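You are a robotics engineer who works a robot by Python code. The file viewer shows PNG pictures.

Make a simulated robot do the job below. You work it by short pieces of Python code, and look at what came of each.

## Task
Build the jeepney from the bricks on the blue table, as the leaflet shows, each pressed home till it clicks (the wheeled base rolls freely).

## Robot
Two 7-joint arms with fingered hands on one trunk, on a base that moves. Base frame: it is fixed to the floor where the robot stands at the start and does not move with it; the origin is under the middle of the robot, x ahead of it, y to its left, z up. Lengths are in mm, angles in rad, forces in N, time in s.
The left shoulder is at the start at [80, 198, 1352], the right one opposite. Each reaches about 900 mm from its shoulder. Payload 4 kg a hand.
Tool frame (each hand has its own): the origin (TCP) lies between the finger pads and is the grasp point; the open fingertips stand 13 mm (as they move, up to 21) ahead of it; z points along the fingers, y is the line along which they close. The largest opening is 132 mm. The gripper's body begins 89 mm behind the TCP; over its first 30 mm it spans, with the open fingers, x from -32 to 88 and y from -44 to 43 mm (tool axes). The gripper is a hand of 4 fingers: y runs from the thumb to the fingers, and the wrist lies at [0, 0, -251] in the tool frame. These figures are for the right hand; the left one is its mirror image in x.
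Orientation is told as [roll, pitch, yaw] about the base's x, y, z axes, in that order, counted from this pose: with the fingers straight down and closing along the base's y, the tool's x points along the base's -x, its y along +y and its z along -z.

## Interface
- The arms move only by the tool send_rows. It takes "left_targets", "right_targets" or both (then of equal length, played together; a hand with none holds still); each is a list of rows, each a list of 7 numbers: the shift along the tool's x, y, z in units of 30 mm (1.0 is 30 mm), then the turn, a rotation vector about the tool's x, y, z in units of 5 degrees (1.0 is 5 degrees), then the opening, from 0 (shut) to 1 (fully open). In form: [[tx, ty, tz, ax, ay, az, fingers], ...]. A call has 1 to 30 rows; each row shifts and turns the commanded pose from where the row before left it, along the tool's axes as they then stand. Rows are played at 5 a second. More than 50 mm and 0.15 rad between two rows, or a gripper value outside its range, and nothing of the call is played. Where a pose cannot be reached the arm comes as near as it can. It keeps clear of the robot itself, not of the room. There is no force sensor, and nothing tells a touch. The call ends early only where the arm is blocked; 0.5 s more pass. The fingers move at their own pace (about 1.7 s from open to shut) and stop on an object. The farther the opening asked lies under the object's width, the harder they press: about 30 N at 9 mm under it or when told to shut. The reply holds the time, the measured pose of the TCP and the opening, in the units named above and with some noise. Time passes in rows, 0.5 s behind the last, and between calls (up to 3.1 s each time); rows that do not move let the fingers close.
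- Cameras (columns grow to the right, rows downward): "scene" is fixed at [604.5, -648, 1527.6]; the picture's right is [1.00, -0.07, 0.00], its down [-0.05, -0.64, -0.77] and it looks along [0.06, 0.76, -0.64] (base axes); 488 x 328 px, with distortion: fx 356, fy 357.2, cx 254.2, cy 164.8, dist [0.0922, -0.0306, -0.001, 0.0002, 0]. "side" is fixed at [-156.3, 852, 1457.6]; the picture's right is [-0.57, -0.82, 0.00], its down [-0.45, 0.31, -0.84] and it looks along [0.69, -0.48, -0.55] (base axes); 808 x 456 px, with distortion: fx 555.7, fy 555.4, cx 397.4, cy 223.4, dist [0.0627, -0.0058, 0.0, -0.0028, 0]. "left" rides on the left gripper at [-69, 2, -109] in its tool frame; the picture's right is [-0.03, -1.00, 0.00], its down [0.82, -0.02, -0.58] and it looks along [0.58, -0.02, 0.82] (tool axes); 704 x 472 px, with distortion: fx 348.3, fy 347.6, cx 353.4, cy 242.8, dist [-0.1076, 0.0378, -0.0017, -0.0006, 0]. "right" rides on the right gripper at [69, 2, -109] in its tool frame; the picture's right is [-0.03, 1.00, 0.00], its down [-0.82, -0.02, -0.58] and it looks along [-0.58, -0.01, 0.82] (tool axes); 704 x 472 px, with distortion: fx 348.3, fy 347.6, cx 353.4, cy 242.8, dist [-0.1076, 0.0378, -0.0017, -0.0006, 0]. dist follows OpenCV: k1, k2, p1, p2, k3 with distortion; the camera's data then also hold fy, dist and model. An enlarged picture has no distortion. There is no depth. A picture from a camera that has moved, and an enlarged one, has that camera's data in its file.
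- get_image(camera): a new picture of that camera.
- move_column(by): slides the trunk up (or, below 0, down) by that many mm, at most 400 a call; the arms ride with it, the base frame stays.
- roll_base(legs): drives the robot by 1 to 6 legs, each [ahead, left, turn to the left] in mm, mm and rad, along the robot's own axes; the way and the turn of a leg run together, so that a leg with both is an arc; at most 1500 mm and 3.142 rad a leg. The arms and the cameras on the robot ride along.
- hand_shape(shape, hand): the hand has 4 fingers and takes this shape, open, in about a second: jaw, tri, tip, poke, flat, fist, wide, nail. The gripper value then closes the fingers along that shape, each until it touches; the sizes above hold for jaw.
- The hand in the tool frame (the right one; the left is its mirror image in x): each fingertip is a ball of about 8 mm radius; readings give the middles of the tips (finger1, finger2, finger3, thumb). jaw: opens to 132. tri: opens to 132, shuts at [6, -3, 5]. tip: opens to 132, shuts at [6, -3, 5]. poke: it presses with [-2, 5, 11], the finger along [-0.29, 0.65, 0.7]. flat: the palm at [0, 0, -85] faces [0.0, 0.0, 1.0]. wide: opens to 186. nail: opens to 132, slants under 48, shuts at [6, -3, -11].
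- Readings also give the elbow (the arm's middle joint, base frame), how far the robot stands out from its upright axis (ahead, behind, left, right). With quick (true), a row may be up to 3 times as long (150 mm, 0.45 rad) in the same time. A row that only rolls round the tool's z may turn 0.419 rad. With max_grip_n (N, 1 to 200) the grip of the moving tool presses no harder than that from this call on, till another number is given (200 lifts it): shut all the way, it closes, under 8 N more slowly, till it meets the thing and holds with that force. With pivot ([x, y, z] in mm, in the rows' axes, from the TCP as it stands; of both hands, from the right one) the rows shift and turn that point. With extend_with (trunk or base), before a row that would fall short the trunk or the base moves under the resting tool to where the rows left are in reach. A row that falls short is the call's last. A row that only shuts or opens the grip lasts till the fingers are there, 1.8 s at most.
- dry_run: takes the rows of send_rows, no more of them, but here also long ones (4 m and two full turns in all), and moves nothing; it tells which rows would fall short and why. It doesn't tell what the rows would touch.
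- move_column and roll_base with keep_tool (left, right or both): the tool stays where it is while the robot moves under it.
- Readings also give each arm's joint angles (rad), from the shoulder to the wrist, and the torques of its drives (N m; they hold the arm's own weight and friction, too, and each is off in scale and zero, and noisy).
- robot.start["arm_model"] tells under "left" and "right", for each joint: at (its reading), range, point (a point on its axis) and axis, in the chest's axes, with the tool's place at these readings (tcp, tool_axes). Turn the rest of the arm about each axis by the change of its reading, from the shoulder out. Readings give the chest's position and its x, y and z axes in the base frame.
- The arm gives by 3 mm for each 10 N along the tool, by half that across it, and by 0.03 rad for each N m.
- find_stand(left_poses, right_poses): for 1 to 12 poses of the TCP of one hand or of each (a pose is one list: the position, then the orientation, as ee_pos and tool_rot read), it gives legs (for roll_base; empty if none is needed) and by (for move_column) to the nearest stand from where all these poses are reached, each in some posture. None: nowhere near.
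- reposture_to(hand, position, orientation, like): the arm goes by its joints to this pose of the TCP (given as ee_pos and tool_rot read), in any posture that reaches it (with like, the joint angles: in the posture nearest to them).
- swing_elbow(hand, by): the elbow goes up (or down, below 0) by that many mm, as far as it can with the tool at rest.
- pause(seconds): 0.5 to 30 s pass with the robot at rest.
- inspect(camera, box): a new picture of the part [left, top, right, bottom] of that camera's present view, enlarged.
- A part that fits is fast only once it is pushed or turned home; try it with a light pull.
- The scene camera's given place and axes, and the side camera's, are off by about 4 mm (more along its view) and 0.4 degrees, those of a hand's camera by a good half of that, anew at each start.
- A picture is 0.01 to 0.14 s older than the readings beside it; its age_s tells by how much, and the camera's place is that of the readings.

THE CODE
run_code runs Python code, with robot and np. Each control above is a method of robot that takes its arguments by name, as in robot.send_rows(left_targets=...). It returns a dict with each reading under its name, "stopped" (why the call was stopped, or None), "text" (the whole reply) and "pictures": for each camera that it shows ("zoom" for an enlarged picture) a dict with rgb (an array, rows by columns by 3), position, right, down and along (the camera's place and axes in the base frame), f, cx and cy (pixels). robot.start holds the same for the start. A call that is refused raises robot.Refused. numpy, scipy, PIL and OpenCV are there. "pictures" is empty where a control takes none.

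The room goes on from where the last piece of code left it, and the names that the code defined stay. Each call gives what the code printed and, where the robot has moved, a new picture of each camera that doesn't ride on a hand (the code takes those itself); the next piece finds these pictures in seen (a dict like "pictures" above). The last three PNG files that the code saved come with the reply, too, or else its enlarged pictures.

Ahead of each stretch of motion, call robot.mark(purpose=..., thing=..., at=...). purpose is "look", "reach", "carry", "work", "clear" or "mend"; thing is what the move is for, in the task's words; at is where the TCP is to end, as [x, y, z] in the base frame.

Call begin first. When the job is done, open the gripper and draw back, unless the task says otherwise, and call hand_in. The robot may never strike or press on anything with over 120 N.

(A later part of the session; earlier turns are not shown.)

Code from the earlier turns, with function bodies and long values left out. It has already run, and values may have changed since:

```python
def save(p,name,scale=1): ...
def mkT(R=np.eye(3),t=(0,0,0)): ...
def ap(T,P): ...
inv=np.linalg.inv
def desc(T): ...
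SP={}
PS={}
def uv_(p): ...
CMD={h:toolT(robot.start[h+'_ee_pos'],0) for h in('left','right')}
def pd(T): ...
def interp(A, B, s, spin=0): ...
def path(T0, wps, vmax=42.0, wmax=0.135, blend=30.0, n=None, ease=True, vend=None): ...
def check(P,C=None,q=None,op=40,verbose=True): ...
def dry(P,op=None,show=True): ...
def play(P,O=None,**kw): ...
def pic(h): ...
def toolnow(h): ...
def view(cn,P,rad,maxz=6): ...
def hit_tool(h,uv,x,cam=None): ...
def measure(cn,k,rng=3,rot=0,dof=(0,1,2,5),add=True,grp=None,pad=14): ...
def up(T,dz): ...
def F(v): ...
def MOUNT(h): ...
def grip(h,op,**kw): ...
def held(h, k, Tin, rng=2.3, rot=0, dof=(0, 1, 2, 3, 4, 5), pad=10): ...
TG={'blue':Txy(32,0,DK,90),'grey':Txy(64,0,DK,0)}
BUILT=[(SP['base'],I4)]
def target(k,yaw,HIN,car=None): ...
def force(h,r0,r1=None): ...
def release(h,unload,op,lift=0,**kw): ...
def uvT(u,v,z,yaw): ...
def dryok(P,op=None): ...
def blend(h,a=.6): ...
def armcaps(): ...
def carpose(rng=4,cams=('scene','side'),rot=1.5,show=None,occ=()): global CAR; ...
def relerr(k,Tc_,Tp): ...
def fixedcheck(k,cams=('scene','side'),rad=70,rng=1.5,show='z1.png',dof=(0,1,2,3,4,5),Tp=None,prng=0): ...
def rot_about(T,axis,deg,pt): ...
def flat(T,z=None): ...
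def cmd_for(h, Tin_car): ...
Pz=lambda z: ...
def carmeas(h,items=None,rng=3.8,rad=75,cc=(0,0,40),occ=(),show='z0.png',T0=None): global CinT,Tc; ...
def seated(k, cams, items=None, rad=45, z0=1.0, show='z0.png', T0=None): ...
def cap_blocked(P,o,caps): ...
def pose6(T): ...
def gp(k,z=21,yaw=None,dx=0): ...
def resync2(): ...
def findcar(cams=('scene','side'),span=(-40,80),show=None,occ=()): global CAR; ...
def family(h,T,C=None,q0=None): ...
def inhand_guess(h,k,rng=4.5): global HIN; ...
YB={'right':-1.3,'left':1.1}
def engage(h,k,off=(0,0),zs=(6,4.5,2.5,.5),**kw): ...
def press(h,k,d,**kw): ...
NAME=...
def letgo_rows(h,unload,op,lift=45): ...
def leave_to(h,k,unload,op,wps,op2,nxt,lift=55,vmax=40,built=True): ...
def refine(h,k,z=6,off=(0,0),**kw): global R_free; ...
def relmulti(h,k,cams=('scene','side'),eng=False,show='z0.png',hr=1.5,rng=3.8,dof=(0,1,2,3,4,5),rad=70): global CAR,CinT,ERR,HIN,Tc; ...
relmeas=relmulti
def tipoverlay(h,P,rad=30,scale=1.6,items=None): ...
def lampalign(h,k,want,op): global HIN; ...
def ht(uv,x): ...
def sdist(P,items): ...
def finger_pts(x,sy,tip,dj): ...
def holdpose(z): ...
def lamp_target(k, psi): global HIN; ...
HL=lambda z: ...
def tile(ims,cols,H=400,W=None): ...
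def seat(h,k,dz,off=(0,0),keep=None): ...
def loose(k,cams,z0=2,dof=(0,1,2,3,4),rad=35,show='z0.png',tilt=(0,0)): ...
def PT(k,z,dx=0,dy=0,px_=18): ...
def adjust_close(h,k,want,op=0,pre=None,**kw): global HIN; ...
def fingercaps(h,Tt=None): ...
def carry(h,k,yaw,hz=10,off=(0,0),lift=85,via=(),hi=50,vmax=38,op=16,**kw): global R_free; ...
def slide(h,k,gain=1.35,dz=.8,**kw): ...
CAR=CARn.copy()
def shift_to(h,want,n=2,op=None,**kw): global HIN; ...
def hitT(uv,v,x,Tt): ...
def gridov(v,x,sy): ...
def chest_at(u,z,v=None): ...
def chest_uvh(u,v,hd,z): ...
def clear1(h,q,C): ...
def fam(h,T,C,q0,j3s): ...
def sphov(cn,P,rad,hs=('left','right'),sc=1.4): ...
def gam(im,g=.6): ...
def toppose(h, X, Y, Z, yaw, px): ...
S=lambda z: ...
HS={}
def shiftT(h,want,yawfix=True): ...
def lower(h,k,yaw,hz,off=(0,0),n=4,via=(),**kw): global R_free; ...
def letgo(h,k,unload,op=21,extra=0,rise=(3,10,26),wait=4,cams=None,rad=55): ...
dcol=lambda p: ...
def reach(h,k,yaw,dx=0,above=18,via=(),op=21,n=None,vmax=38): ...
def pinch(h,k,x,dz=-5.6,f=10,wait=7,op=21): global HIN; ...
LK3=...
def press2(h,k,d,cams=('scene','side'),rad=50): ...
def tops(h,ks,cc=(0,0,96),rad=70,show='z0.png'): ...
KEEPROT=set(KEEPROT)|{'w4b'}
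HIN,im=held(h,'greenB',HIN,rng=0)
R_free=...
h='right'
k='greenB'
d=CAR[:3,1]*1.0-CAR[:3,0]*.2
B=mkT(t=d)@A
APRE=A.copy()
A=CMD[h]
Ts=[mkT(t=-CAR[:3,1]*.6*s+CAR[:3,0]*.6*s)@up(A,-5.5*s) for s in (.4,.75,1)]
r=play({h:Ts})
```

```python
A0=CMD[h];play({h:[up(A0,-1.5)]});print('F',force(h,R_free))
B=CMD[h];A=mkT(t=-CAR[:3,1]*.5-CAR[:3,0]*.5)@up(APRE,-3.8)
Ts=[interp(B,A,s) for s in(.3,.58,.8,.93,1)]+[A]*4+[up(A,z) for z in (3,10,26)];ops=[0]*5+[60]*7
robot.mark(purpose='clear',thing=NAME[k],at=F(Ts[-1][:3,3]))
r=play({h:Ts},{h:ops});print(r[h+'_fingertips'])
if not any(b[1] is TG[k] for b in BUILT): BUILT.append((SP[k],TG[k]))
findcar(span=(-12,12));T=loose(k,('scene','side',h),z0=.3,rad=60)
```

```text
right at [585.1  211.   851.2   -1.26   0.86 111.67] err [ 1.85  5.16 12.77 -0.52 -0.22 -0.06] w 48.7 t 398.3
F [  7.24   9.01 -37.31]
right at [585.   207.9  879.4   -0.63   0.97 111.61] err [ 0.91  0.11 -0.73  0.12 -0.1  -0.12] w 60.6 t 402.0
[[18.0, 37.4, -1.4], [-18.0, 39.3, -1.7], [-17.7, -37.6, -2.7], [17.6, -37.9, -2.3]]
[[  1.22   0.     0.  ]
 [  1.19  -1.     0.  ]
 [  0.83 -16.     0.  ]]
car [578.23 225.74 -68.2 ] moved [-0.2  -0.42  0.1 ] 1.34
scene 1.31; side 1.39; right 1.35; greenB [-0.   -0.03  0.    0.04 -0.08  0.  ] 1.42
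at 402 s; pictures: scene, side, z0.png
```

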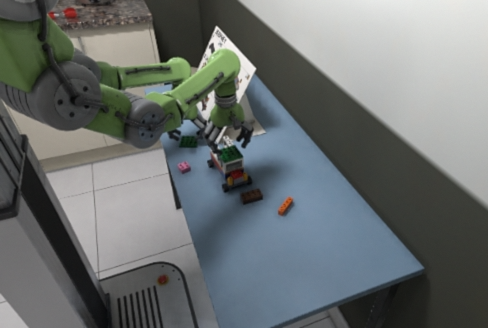

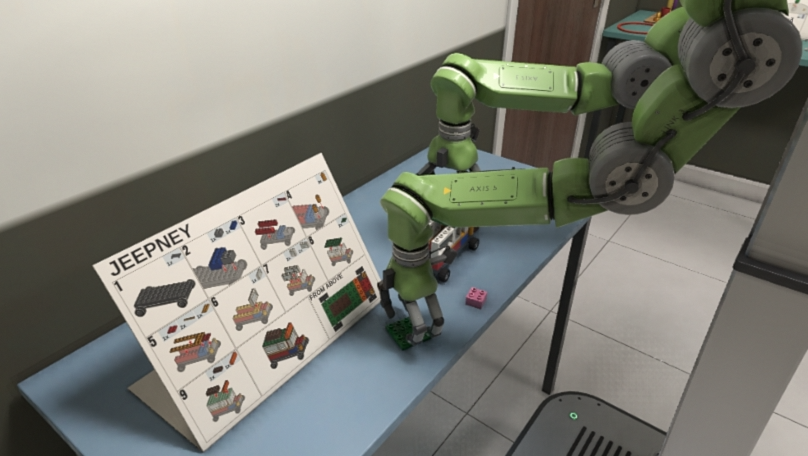

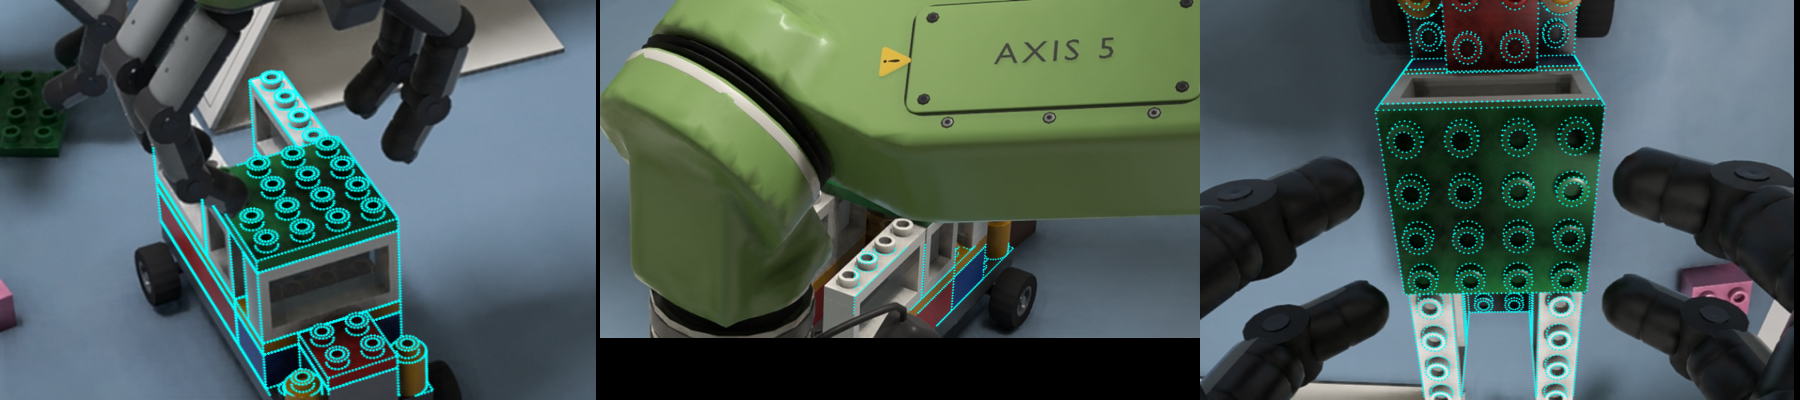

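```python
import inspect
Tt=toolnow('right')
for c,r_ in fingercaps('right',Tt): print(np.round(ap(inv(Tt),c),0).tolist(),r_)
for kk in ('brown','orange','greenA'): print(kk,SP[kk],desc(PS[kk]),'in car',desc(inv(CAR)@PS[kk]),uv_(PS[kk][:3,3]), desc(TG[kk]))
for kk in TG: print(kk,SP[kk],np.round(desc(TG[kk]),1))
```

```text
[18.0, 36.0, -1.0] 9.0
[18.0, 39.0, -6.0] 9.5
[18.0, 42.0, -10.0] 10.0
[18.0, 45.0, -15.0] 10.5
[18.0, 48.0, -20.0] 11.0
[18.0, 49.0, -24.0] 11.3
[18.0, 51.0, -29.0] 11.6
[18.0, 53.0, -34.0] 11.9
[18.0, 55.0, -38.0] 12.2
[18.0, 56.0, -43.0] 12.5
[18.0, 53.0, -50.0] 14
[18.0, 49.0, -57.0] 14
[18.0, 46.0, -64.0] 14
[18.0, 42.0, -71.0] 14
[18.0, 39.0, -78.0] 14
[18.0, 35.0, -85.0] 14
[18.0, 32.0, -92.0] 14
[-18.0, 38.0, -2.0] 9.0
[-18.0, 41.0, -6.0] 9.5
[-18.0, 43.0, -11.0] 10.0
[-18.0, 46.0, -15.0] 10.5
[-18.0, 49.0, -20.0] 11.0
[-18.0, 51.0, -25.0] 11.3
[-18.0, 52.0, -29.0] 11.6
[-18.0, 54.0, -34.0] 11.9
[-18.0, 55.0, -38.0] 12.2
[-18.0, 57.0, -43.0] 12.5
[-18.0, 53.0, -50.0] 14
[-18.0, 50.0, -57.0] 14
[-18.0, 46.0, -64.0] 14
[-18.0, 43.0, -71.0] 14
[-18.0, 39.0, -78.0] 14
[-18.0, 36.0, -85.0] 14
[-18.0, 32.0, -92.0] 14
[-17.0, -39.0, -3.0] 9.0
[-17.0, -42.0, -7.0] 9.5
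[-17.0, -45.0, -12.0] 10.0
[-17.0, -48.0, -16.0] 10.5
[-17.0, -50.0, -21.0] 11.0
[-17.0, -52.0, -25.0] 11.3
[-17.0, -53.0, -30.0] 11.6
[-17.0, -54.0, -34.0] 11.9
[-17.0, -55.0, -39.0] 12.2
[-17.0, -56.0, -43.0] 12.5
[-17.0, -53.0, -50.0] 14
[-18.0, -49.0, -57.0] 14
[-18.0, -46.0, -64.0] 14
[-18.0, -42.0, -71.0] 14
[-18.0, -39.0, -78.0] 14
[-18.0, -35.0, -85.0] 14
[-18.0, -32.0, -92.0] 14
[18.0, -39.0, -2.0] 9.0
[18.0, -42.0, -7.0] 9.5
[18.0, -45.0, -11.0] 10.0
[18.0, -48.0, -16.0] 10.5
[18.0, -51.0, -20.0] 11.0
[18.0, -52.0, -25.0] 11.3
[18.0, -53.0, -29.0] 11.6
[18.0, -54.0, -34.0] 11.9
[18.0, -55.0, -38.0] 12.2
[18.0, -56.0, -43.0] 12.5
[18.0, -53.0, -50.0] 14
[18.0, -50.0, -57.0] 14
[18.0, -46.0, -64.0] 14
[18.0, -42.0, -71.0] 14
[18.0, -39.0, -78.0] 14
[18.0, -35.0, -85.0] 14
[18.0, -32.0, -92.0] 14
brown (4, 2, 19.2, 'b') [643.71 111.32 748.8    0.     0.    17.1 ] in car [130.55  18.32  -0.07   0.     0.    85.3 ] [204.36 343.99] [-32.    0.  102.4   0.    0.    0. ]
orange (4, 1, 19.2, 'b') [742.03  64.59 748.8    0.     0.    53.37] in car [210.45  92.26  -0.07   0.     0.   121.57] [283.82 269.58] [ 40.    0.  102.4   0.    0.   90. ]
greenA (4, 4, 6.4, 'b') [435.28 416.   748.8    0.     0.    -5.31] in car [-229.73  -62.08   -0.07    0.      0.     62.89] [ 98.41 697.61] [-48.   0.  96.   0.   0.   0.]
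blue (4, 2, 19.2, 'b') [32.  0. 32.  0.  0. 90.]
grey (2, 2, 19.2, 'b') [ 64.   0.  32.   0.   0. 180.]
redA (6, 1, 19.2, 'b') [-32.  24.  32.   0.   0.   0.]
redB (6, 1, 19.2, 'b') [-32. -24.  32.   0.   0.   0.]
lampA (1, 1, 19.2, 'round') [  72.    24.    32.     0.     0.  -127.6]
lampB (1, 1, 19.2, 'round') [ 72. -24.  32.   0.   0.  68.]
r22 (2, 2, 6.4, 'b') [64.   0.  51.2  0.   0.  90. ]
y24 (4, 2, 6.4, 'b') [32.   0.  51.2  0.   0.  90. ]
y6a (6, 1, 6.4, 'b') [-32.  -24.   51.2   0.    0.  180. ]
y6b (6, 1, 6.4, 'b') [-32.   24.   51.2   0.    0.    0. ]
w4a (4, 1, 38.4, 'b') [ 40.    0.   57.6   0.    0.  -90. ]
w2a (2, 1, 38.4, 'b') [  0.   24.   57.6   0.    0.  180. ]
w2b (2, 1, 38.4, 'b') [  0.  -24.   57.6   0.    0.  180. ]
w4c (4, 1, 38.4, 'b') [-48.   24.   57.6   0.    0.    0. ]
w4b (4, 1, 38.4, 'b') [-48.  -24.   57.6   0.    0.  180. ]
greenA (4, 4, 6.4, 'b') [-48.   0.  96.   0.   0.   0.]
greenB (4, 4, 6.4, 'b') [16.  0. 96.  0.  0. 90.]
brown (4, 2, 19.2, 'b') [-32.    0.  102.4   0.    0.    0. ]
orange (4, 1, 19.2, 'b') [ 40.    0.  102.4   0.    0.   90. ]
at 402 s; pictures: none, as the robot has not moved
```

```python
A=CMD['right'];G=gp('orange',19.2-5.9,53.4,0)
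Pr=path(A,[mkT(t=CAR[:3,0]*70+[0,0,6])@interp(A,mkT(G[:3,:3],A[:3,3]),.25),up(G,60),up(G,16)],vmax=38)
print(len(Pr),[pd(p)[[0,1,2,5]].round().tolist() for p in Pr])
H0=HS['left'].copy();GL=shiftT('left',(0,0,13.5));HL1=HS['left'].copy();HS['left']=H0
n=len(Pr);Pl=[CMD['left']]*(n-5)+[interp(CMD['left'],GL,s) for s in(.25,.6,.88,1,1)]
P={'right':Pr,'left':Pl};q=check(P,op=40);dry(P)
```

```text
11 [[590.0, 192.0, 882.0, 108.0], [603.0, 162.0, 884.0, 101.0], [619.0, 140.0, 881.0, 94.0], [639.0, 125.0, 872.0, 87.0], [660.0, 113.0, 862.0, 80.0], [681.0, 101.0, 852.0, 74.0], [702.0, 88.0, 841.0, 67.0], [723.0, 76.0, 831.0, 60.0], [741.0, 65.0, 810.0, 54.0], [742.0, 65.0, 788.0, 53.0], [742.0, 65.0, 778.0, 53.0]]
{'leaf': 49.67, 'wall': 204.21, 'arms': 157.24, 'ik': 0.01, 'j7': 0.66} {'right': array([-0.17,  0.4 ,  0.15,  0.74,  2.69,  1.53,  0.66]), 'left': array([ 0.38, -0.42,  0.66,  1.1 ,  0.47, -1.6 , -0.31])}
DRY: every row is in reach
at 402 s; pictures: scene, side
```

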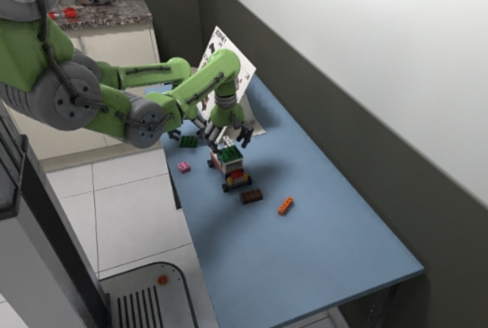

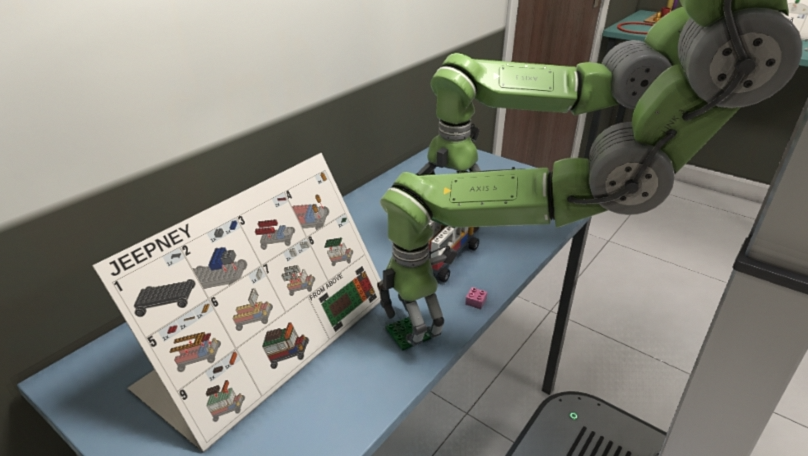

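```python
robot.mark(purpose='reach',thing='orange 1x4 brick (right hand) and second green roof plate (left hand)',at=F(G[:3,3]))
r=play(P,{'right':[55,48,42,36,30,25,21],'left':54});HS['left']=HL1
inhand_guess('right','orange');HS['right']=HIN.copy();print(r['right_fingertips'])
HS['left'],im=held('left','greenA',HS['left'],rng=2.3,dof=(0,1,2,5));save(im,'z1.png',.8);print(r['left_fingertips'])
```

```text
right at [742.9   64.   776.2   -0.11   0.11  53.23] err [ 0.87 -0.59 -1.9  -0.11  0.11 -0.17] w 20.9 t 404.7
left at [435.9  416.5  763.1   -0.06   0.17 -95.23] err [ 0.2   0.31 -1.12 -0.06  0.17  0.24] w 53.6 t 404.7
right orange [0.27 0.6  0.04] [ 0.29  0.62 -0.05  0.04] 1.27
orange in hand [-0.36  0.56 27.57] [-179.94    0.21  179.94] 1.4
[[18.0, 18.8, -11.0], [-17.3, 18.2, -10.8], [-17.9, -19.3, -11.3], [18.5, -17.9, -11.4]]
greenA in hand [ 0.18  1.13 14.65] [179.71  -0.01  90.06] 1.45
[[-17.4, 34.9, -7.1], [18.8, 34.6, -6.8], [17.8, -35.0, -7.5], [-17.3, -34.8, -5.7]]
at 405 s; pictures: scene, side, z0.png, z1.png
```

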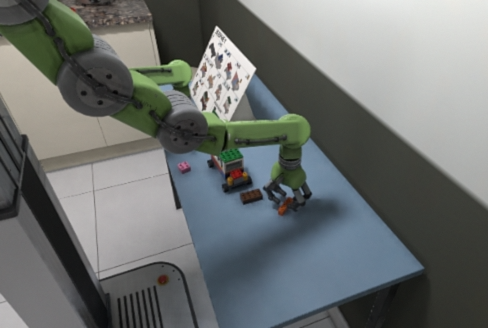

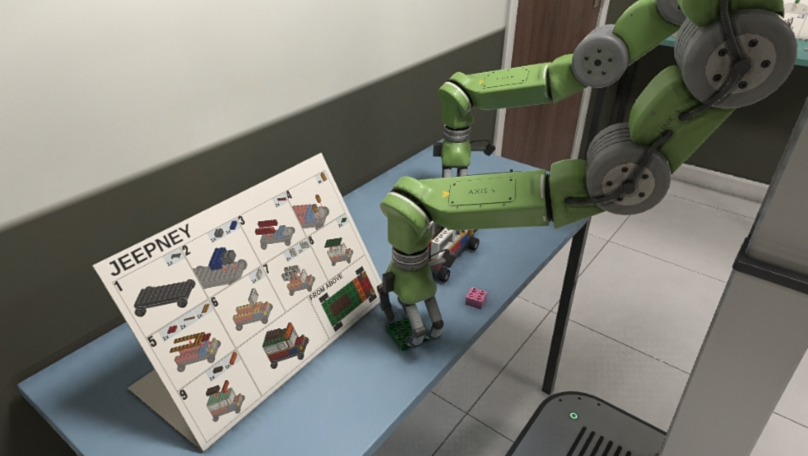

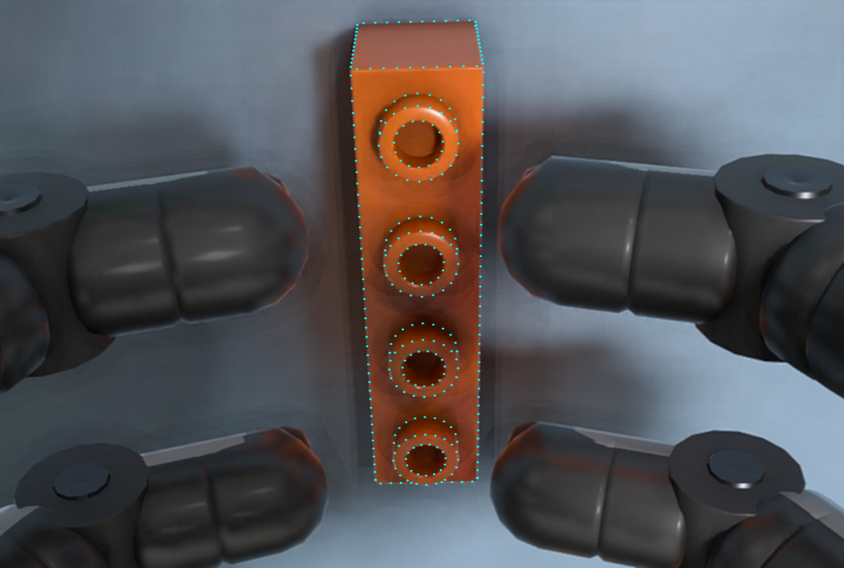

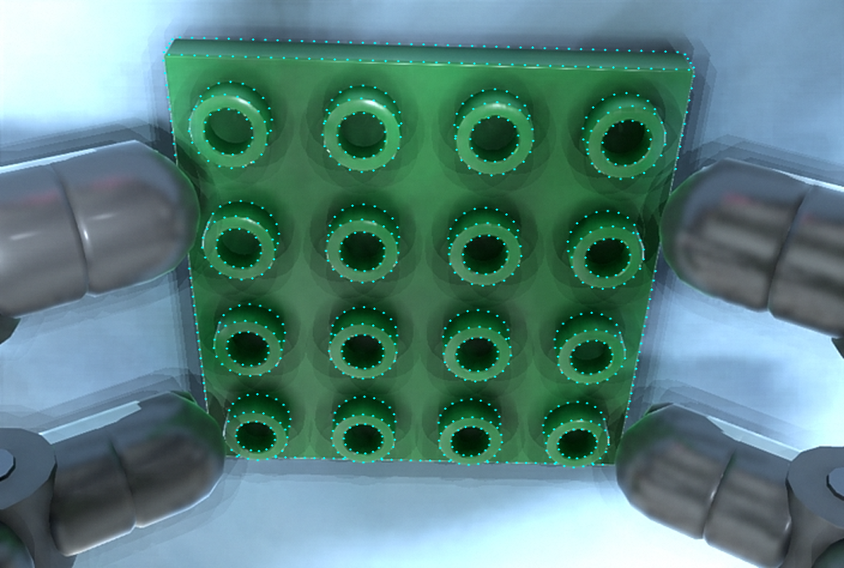

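```python
print(YB)
h='left';k='greenA'
robot.mark(purpose='reach',thing=NAME[k],at=F(CMD[h][:3,3]-[0,0,6]))
pinch(h,k,0,dz=2.1,f=8,wait=7,op=54)
```

```text
{'right': -1.3, 'left': 1.1}
left at [435.3  416.9  758.    -0.06   0.17 -95.23] err [-0.44  0.53 -0.08 -0.06  0.17  0.3 ] w 50.8 t 407.3
[[-18.3, 30.9, -8.6], [18.3, 31.8, -8.3], [17.8, -31.9, -9.2], [-18.4, -31.3, -9.1]]
greenA in hand [-0.23  0.55  8.65] [179.87   0.15  90.15] 1.44
at 407 s; pictures: scene, side, z0.png
```

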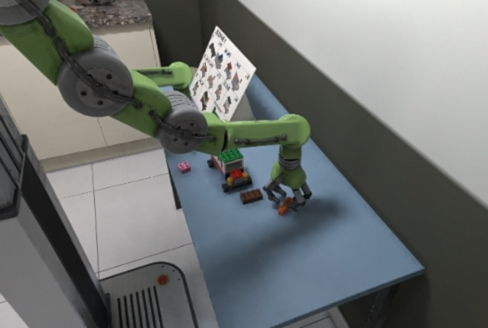

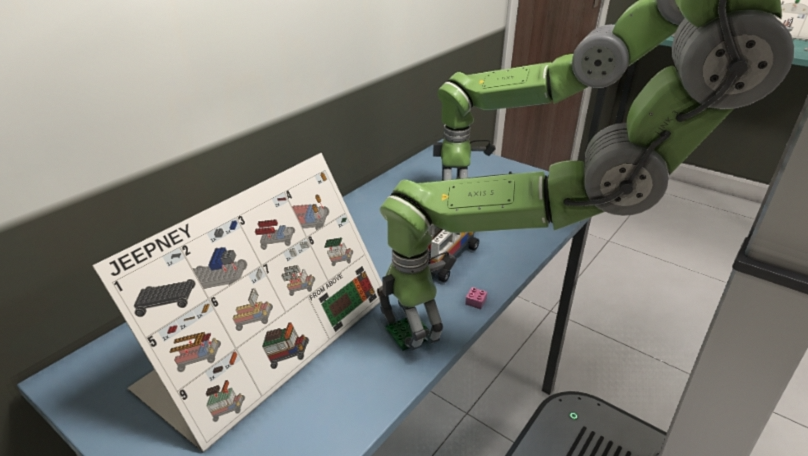

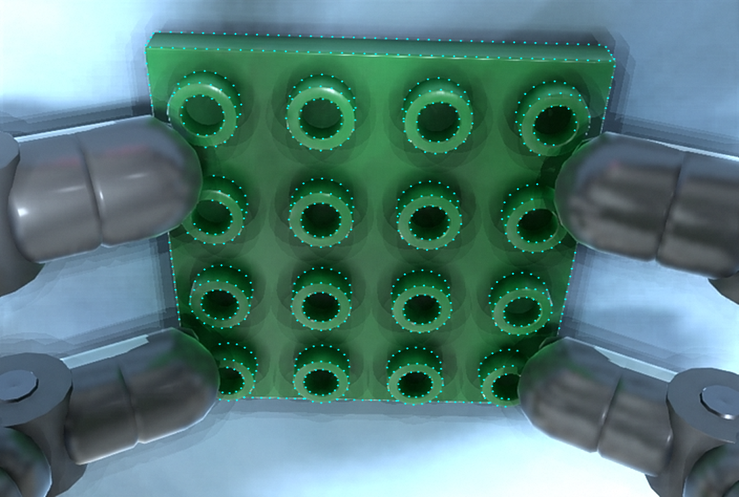

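```python
G=target(k,-69,HIN);robot.mark(purpose='carry',thing=NAME[k],at=F(G[:3,3]))
A=CMD[h];r=play({h:[up(A,z) for z in (2,6,12)]})
HS[h],im=held(h,k,HS[h]);HIN=HS[h].copy();save(im,'z0.png',.7);print(r[h+'_fingertips'])
```

```text
left at [433.9  417.   771.1   -0.06   0.17 -95.23] err [-1.84  0.63  1.02 -0.06  0.17  0.3 ] w 50.8 t 408.5
greenA in hand [-0.22  0.54  8.68] [179.89   0.17  90.17] 1.53
[[-18.3, 30.9, -8.6], [18.3, 31.8, -8.3], [17.8, -31.9, -9.2], [-18.4, -31.3, -9.1]]
at 408 s; pictures: scene, side, z0.png
```

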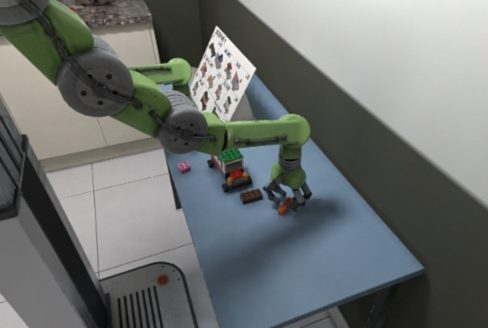

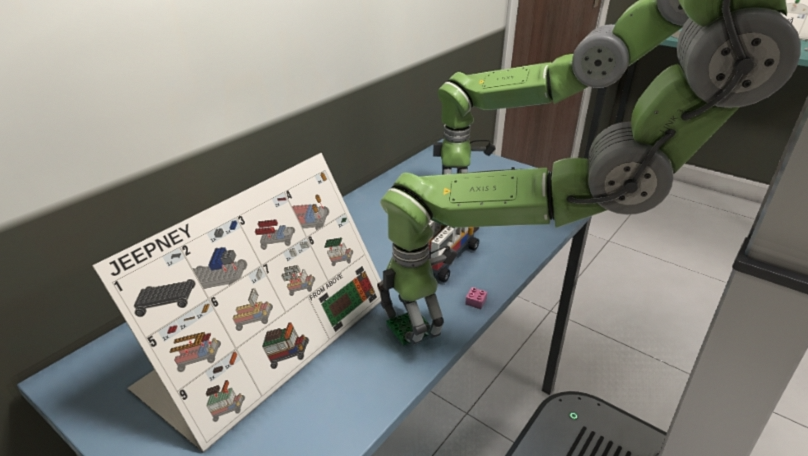

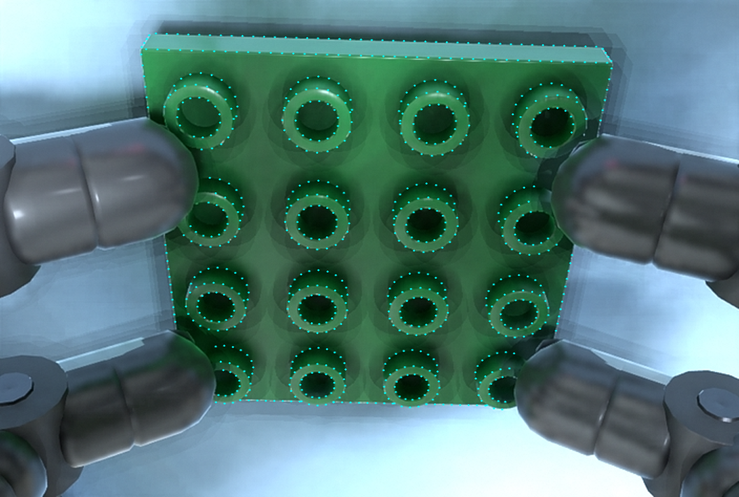

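```python
G=target(k,-69,HIN);G=mkT(t=-1.5*CAR[:3,0])@G
A=CMD[h];W=interp(A,G,.12);W[2,3]=A[2,3]+95;W[:2,3]=A[:2,3]+(G[:2,3]-A[:2,3])*.1
W2=interp(A,G,.7);W2[2,3]=G[2,3]+36
P={h:path(A,[W,W2,up(G,28),up(G,11)],vmax=36)};print([pd(p)[[0,1,2,5]].round().tolist() for p in P[h]])
print([np.round(ap(inv(CAR),p[:3,3])).tolist() for p in P[h]])
q=check(P,op=54);dry(P)
```

```text
[[438.0, 414.0, 786.0, -95.0], [442.0, 409.0, 819.0, -94.0], [448.0, 402.0, 850.0, -92.0], [464.0, 383.0, 870.0, -89.0], [485.0, 359.0, 877.0, -84.0], [506.0, 334.0, 884.0, -80.0], [527.0, 309.0, 887.0, -75.0], [548.0, 284.0, 884.0, -70.0], [559.0, 272.0, 874.0, -68.0], [559.0, 272.0, 865.0, -68.0]]
[[-227.0, -60.0, 37.0], [-221.0, -58.0, 70.0], [-213.0, -56.0, 101.0], [-189.0, -48.0, 121.0], [-158.0, -37.0, 128.0], [-128.0, -27.0, 135.0], [-97.0, -16.0, 138.0], [-65.0, -6.0, 135.0], [-50.0, -1.0, 126.0], [-50.0, -1.0, 116.0]]
{'leaf': 48.61, 'wall': 313.05, 'arms': 136.73, 'ik': 0.01, 'j7': 0.9} {'left': array([-0.18, -0.42,  0.97,  1.02,  0.62, -1.91,  0.88])}
DRY: every row is in reach
at 408 s; pictures: scene, side
```

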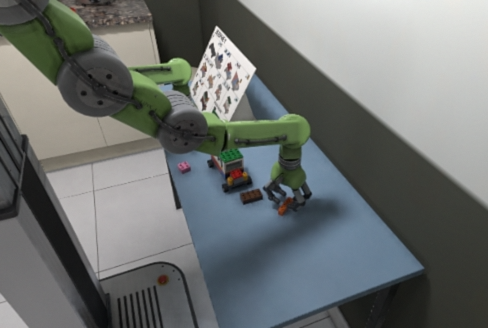

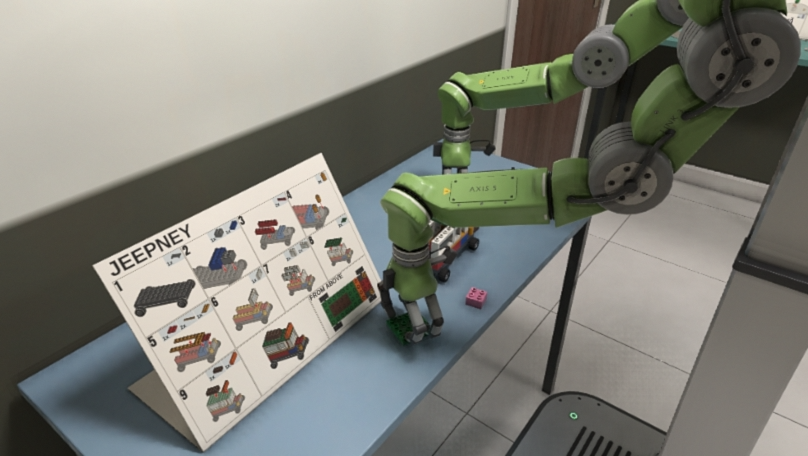

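```python
R_free=play(P);relmeas(h,k,hr=2.3,**LK3)
```

```text
left at [559.5  273.2  864.8   -0.4    0.11 -68.12] err [ 0.21  1.5   0.26 -0.23  0.   -0.09] w 50.5 t 410.9
hand only [ 0.15 -0.14 10.25 -0.81 -0.74 -0.51] 
all cams  [ 0.04 -0.16 10.02 -0.77 -0.85 -0.48] 1.47 car scores 1.53 1.53 1.36 HIN [-1.24  0.49  8.98] car [578.41 225.46 -68.26]
at 411 s; pictures: scene, side, z0.png
```

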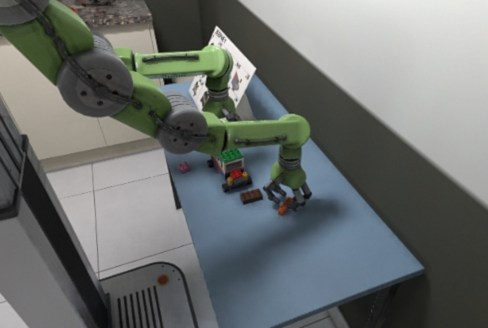

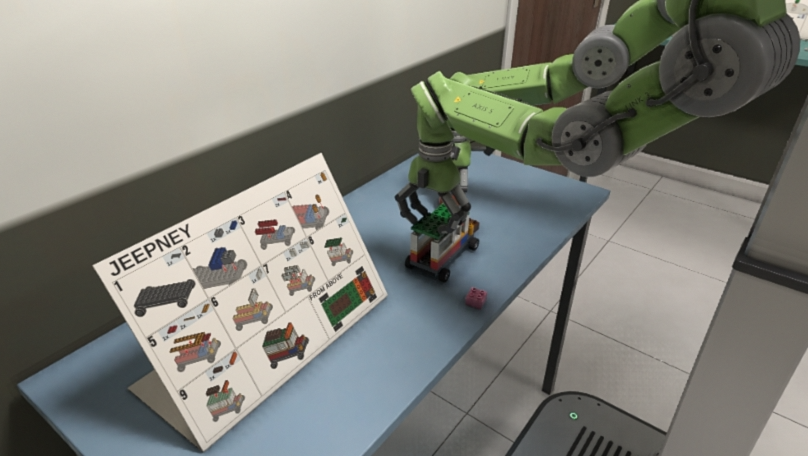

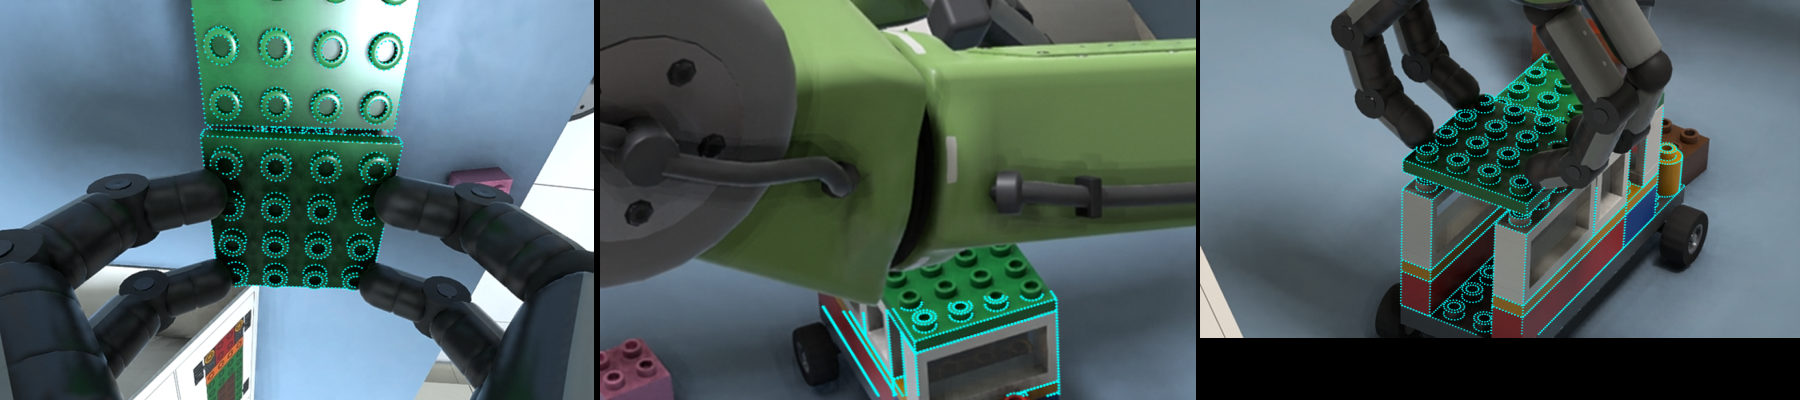

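```python
refine(h,k,z=7.5,off=(-.7,0),**LK3)
```

```text
left at [558.7  272.9  860.6    0.52   1.03 -67.55] err [-0.42  0.64 -1.43 -0.09  0.08 -0.02] w 50.5 t 411.6
hand only [-0.07 -0.69  6.92 -0.2   0.75  0.01] 
all cams  [-0.26 -0.71  6.54 -0.09  0.56  0.02] 1.42 car scores 1.58 1.53 1.38 HIN [-1.08  0.5   9.29] car [578.38 225.58 -68.24]
at 412 s; pictures: scene, side, z0.png
```

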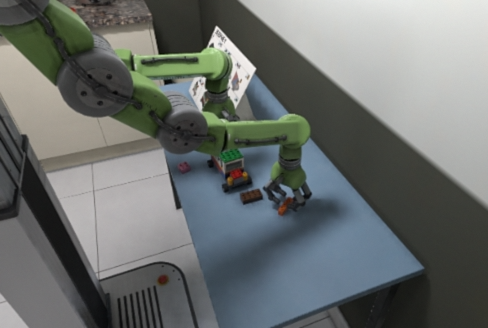

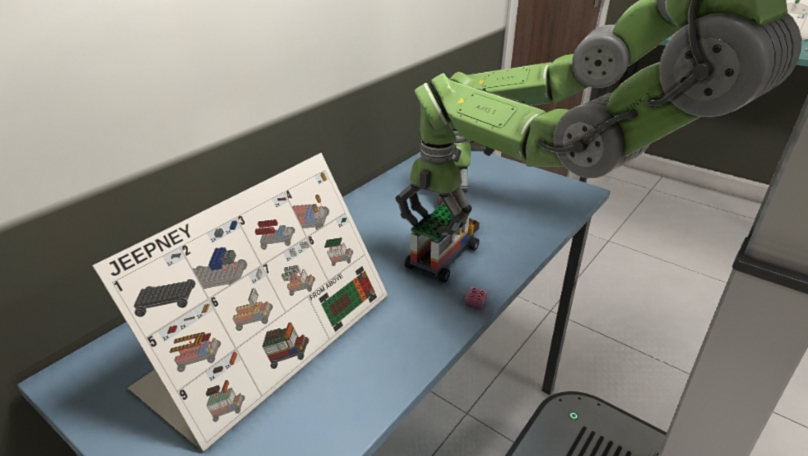

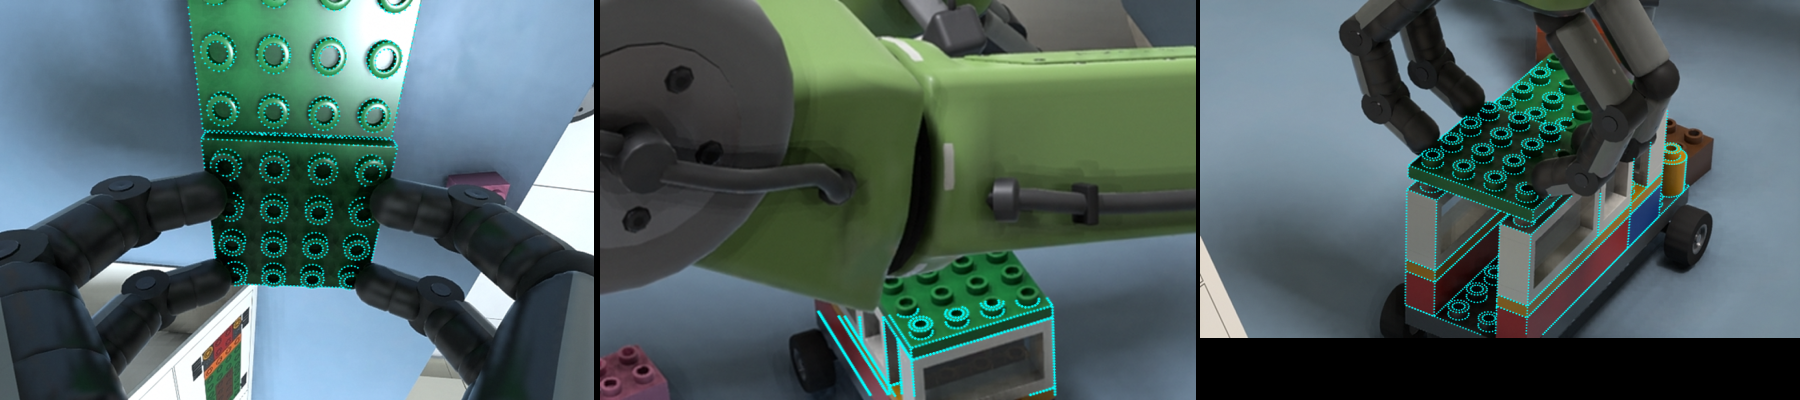

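```python
KEEPROT.add(k)
R_free=play({h:[seat(h,k,5.9,(-.4,-.25)),seat(h,k,5.0,(-.35,-.12))]});relmeas(h,k,**LK3)
```

```text
left at [559.8  273.7  857.9    0.52   1.03 -67.55] err [ 0.14  1.15 -2.59 -0.09  0.08 -0.02] w 50.5 t 412.4
hand only [-0.25  0.74  5.72 -0.54  0.45  0.06] 
all cams  [-0.56  0.75  5.26 -0.35  0.41 -0.05] 1.45 car scores 1.63 1.53 1.39 HIN [-1.16  0.55  9.14] car [578.33 225.52 -68.23]
at 412 s; pictures: scene, side, z0.png
```

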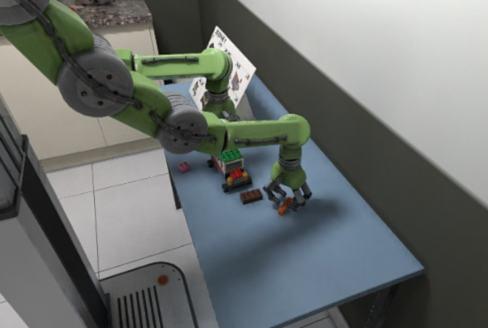

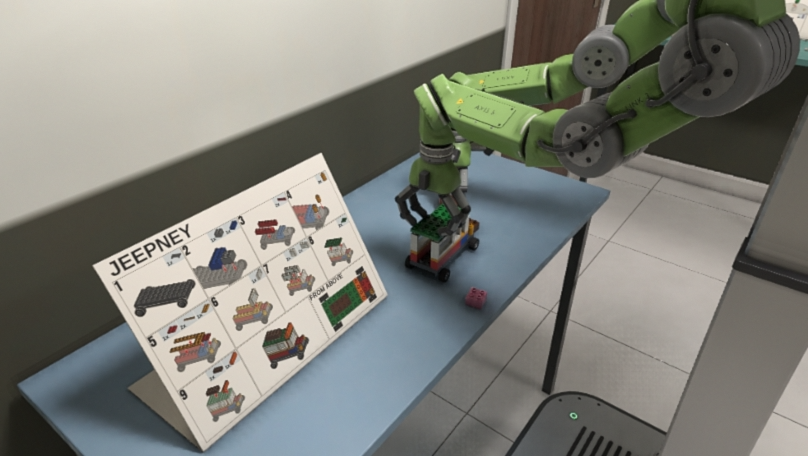

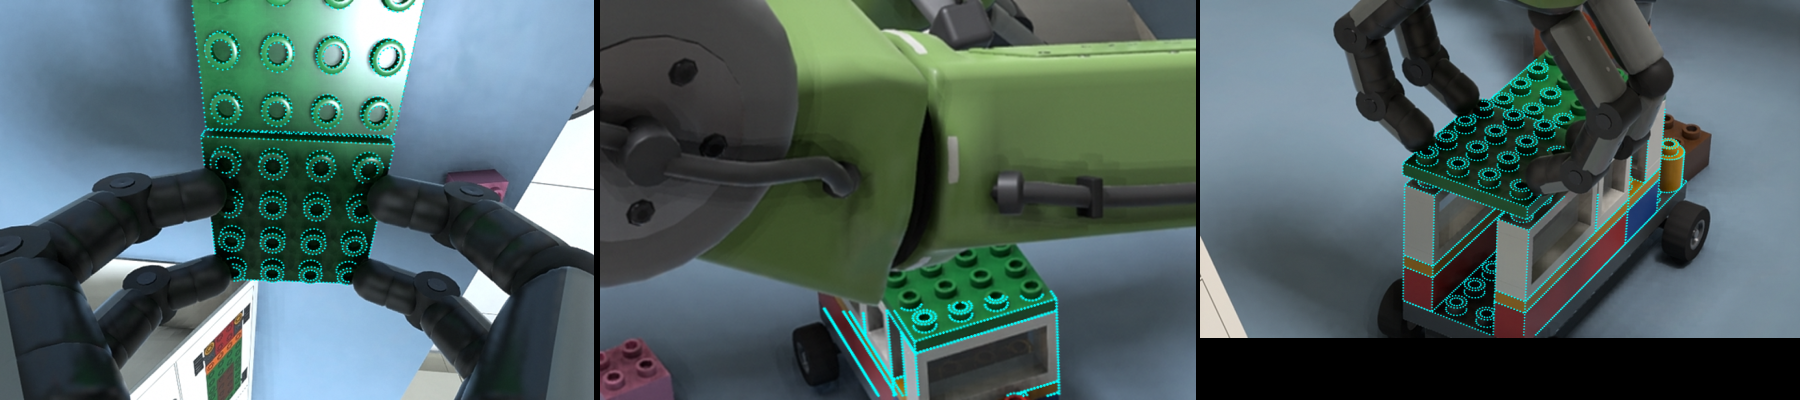

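```python
robot.mark(purpose='work',thing=NAME[k],at=F(seat(h,k,0)[:3,3]))
r=play({h:[seat(h,k,z,(-.2,.38)) for z in (4.5,3.6,2.7)]});relmeas(h,k,**LK3);print(force(h,R_free))
```

```text
left at [561.1  272.3  856.8    0.52   1.03 -67.55] err [ 1.61  0.23 -1.13 -0.09  0.08 -0.02] w 50.3 t 413.2
hand only [-0.18  0.27  3.58 -0.35  0.36  0.05] 
all cams  [-0.1   0.26  3.59 -0.2   0.14  0.07] 1.49 car scores 1.7 1.53 1.41 HIN [-1.3   0.56  8.89] car [578.74 224.83 -68.32]
[-0.06 -1.33 -1.33]
at 413 s; pictures: scene, side, z0.png
```

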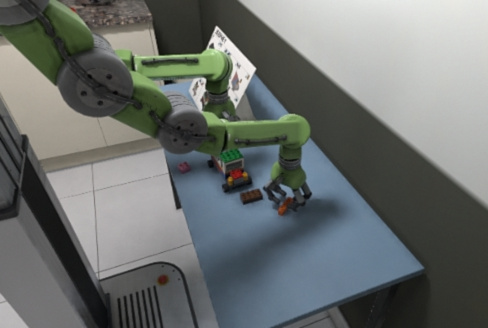

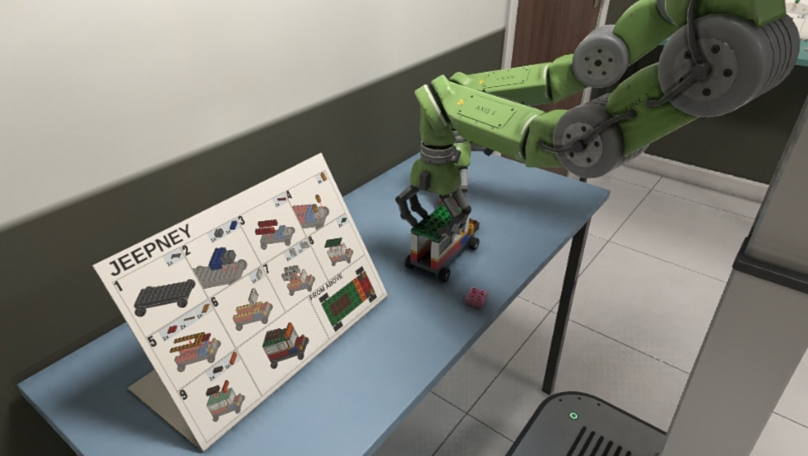

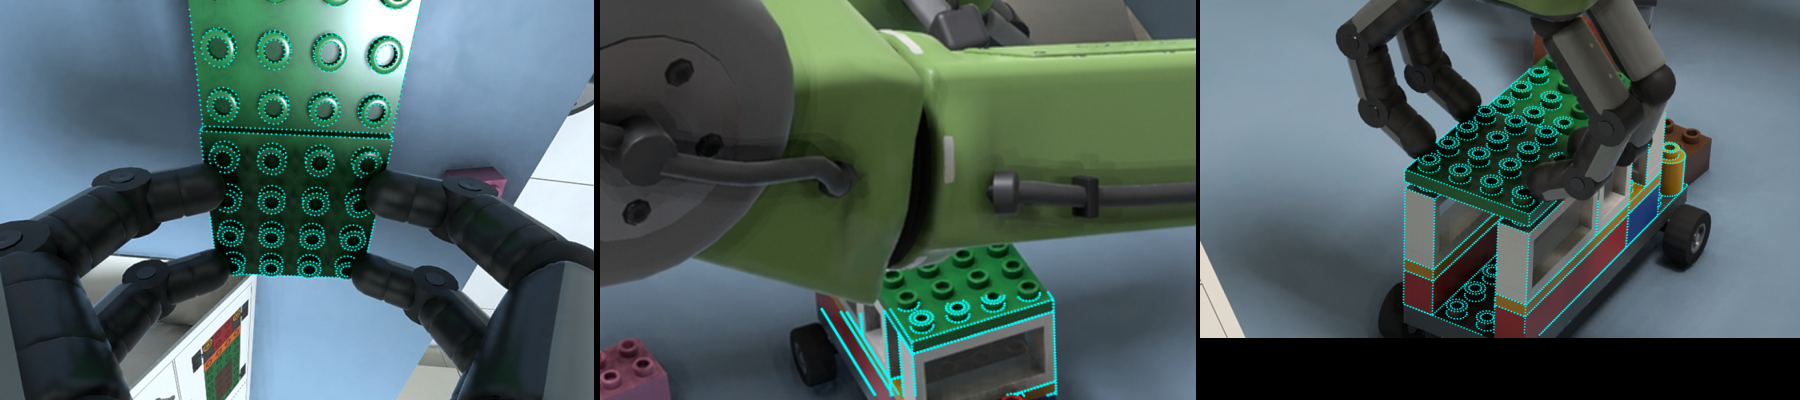

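```python
A=CMD[h];APRE=A.copy()
Ts=[mkT(t=-CAR[:3,1]*1.3*s)@up(A,-11*s) for s in (.2,.4,.6,.8,1)]
r=play({h:Ts})
relmeas(h,k,eng=True,**LK3);print(force(h,R_free),r[h+'_fingertips'])
```

```text
left at [559.9  271.2  853.6    0.97   1.09 -67.55] err [ 1.62 -0.38  6.67  0.37  0.13 -0.02] w 49.9 t 414.7
hand only [-0.07  0.28  3.   -0.26 -0.39  0.03] 
all cams  [-0.11  0.27  2.89 -0.17 -0.5   0.05] 1.5 car scores 1.7 1.51 1.41 HIN [-1.51  0.47  6.82] car [579.13 223.96 -68.32]
[ -0.46  -0.61 -15.87] [[-17.2, 30.9, -8.5], [17.7, 31.3, -8.9], [17.4, -32.0, -9.4], [-17.5, -32.0, -10.2]]
at 415 s; pictures: scene, side, z0.png
```

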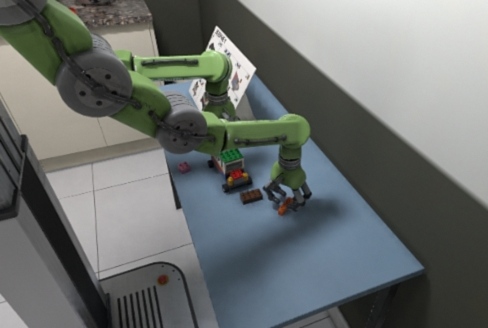

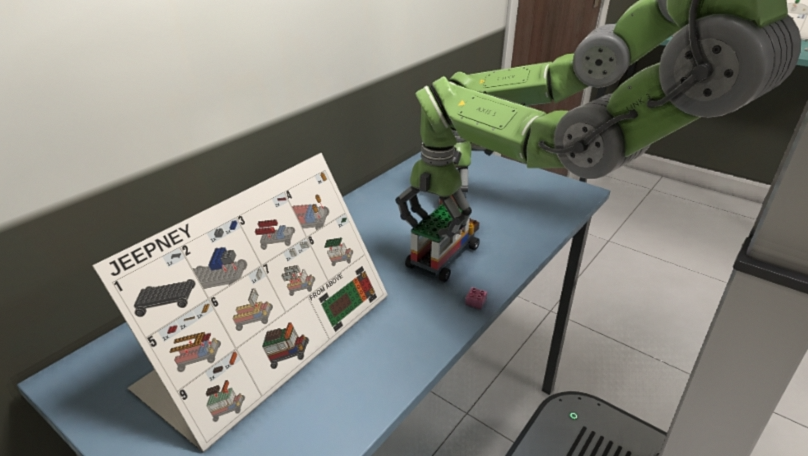

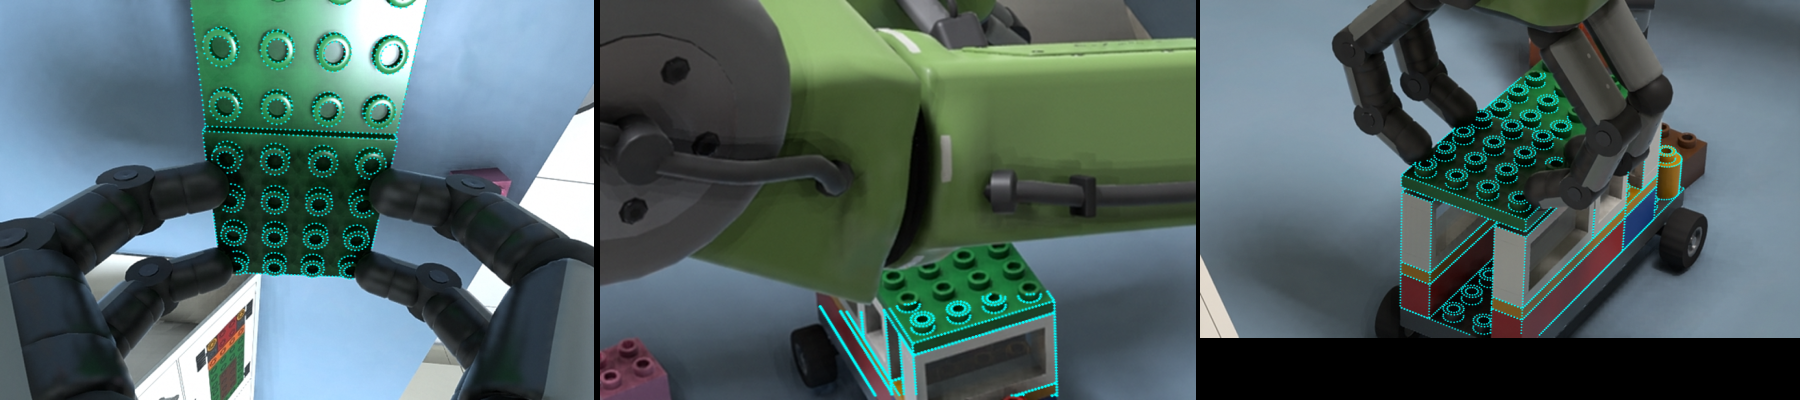

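```python
A=CMD[h]
Ts=[mkT(t=-CAR[:3,1]*.6*s)@up(A,-8*s) for s in (.3,.58,.82,1)]
r=play({h:Ts})
relmeas(h,k,eng=True,**LK3);print(force(h,R_free),r[h+'_fingertips'])
```

```text
left at [560.2  272.7  850.8    0.97   1.09 -67.55] err [ 2.48  1.34 11.87  0.37  0.13 -0.02] w 49.2 t 415.7
hand only [-0.08  0.26  0.48 -0.22  0.3   0.08] 
all cams  [-0.25  0.22  0.18 -0.16  0.26  0.11] 1.49 car scores 1.69 1.52 1.38 HIN [-1.32  0.37  5.98] car [578.94 224.2  -68.32]
[  6.27   1.64 -32.15] [[-18.7, 30.4, -9.9], [18.5, 32.0, -10.9], [17.4, -32.0, -9.4], [-17.5, -32.0, -10.2]]
at 416 s; pictures: scene, side, z0.png
```

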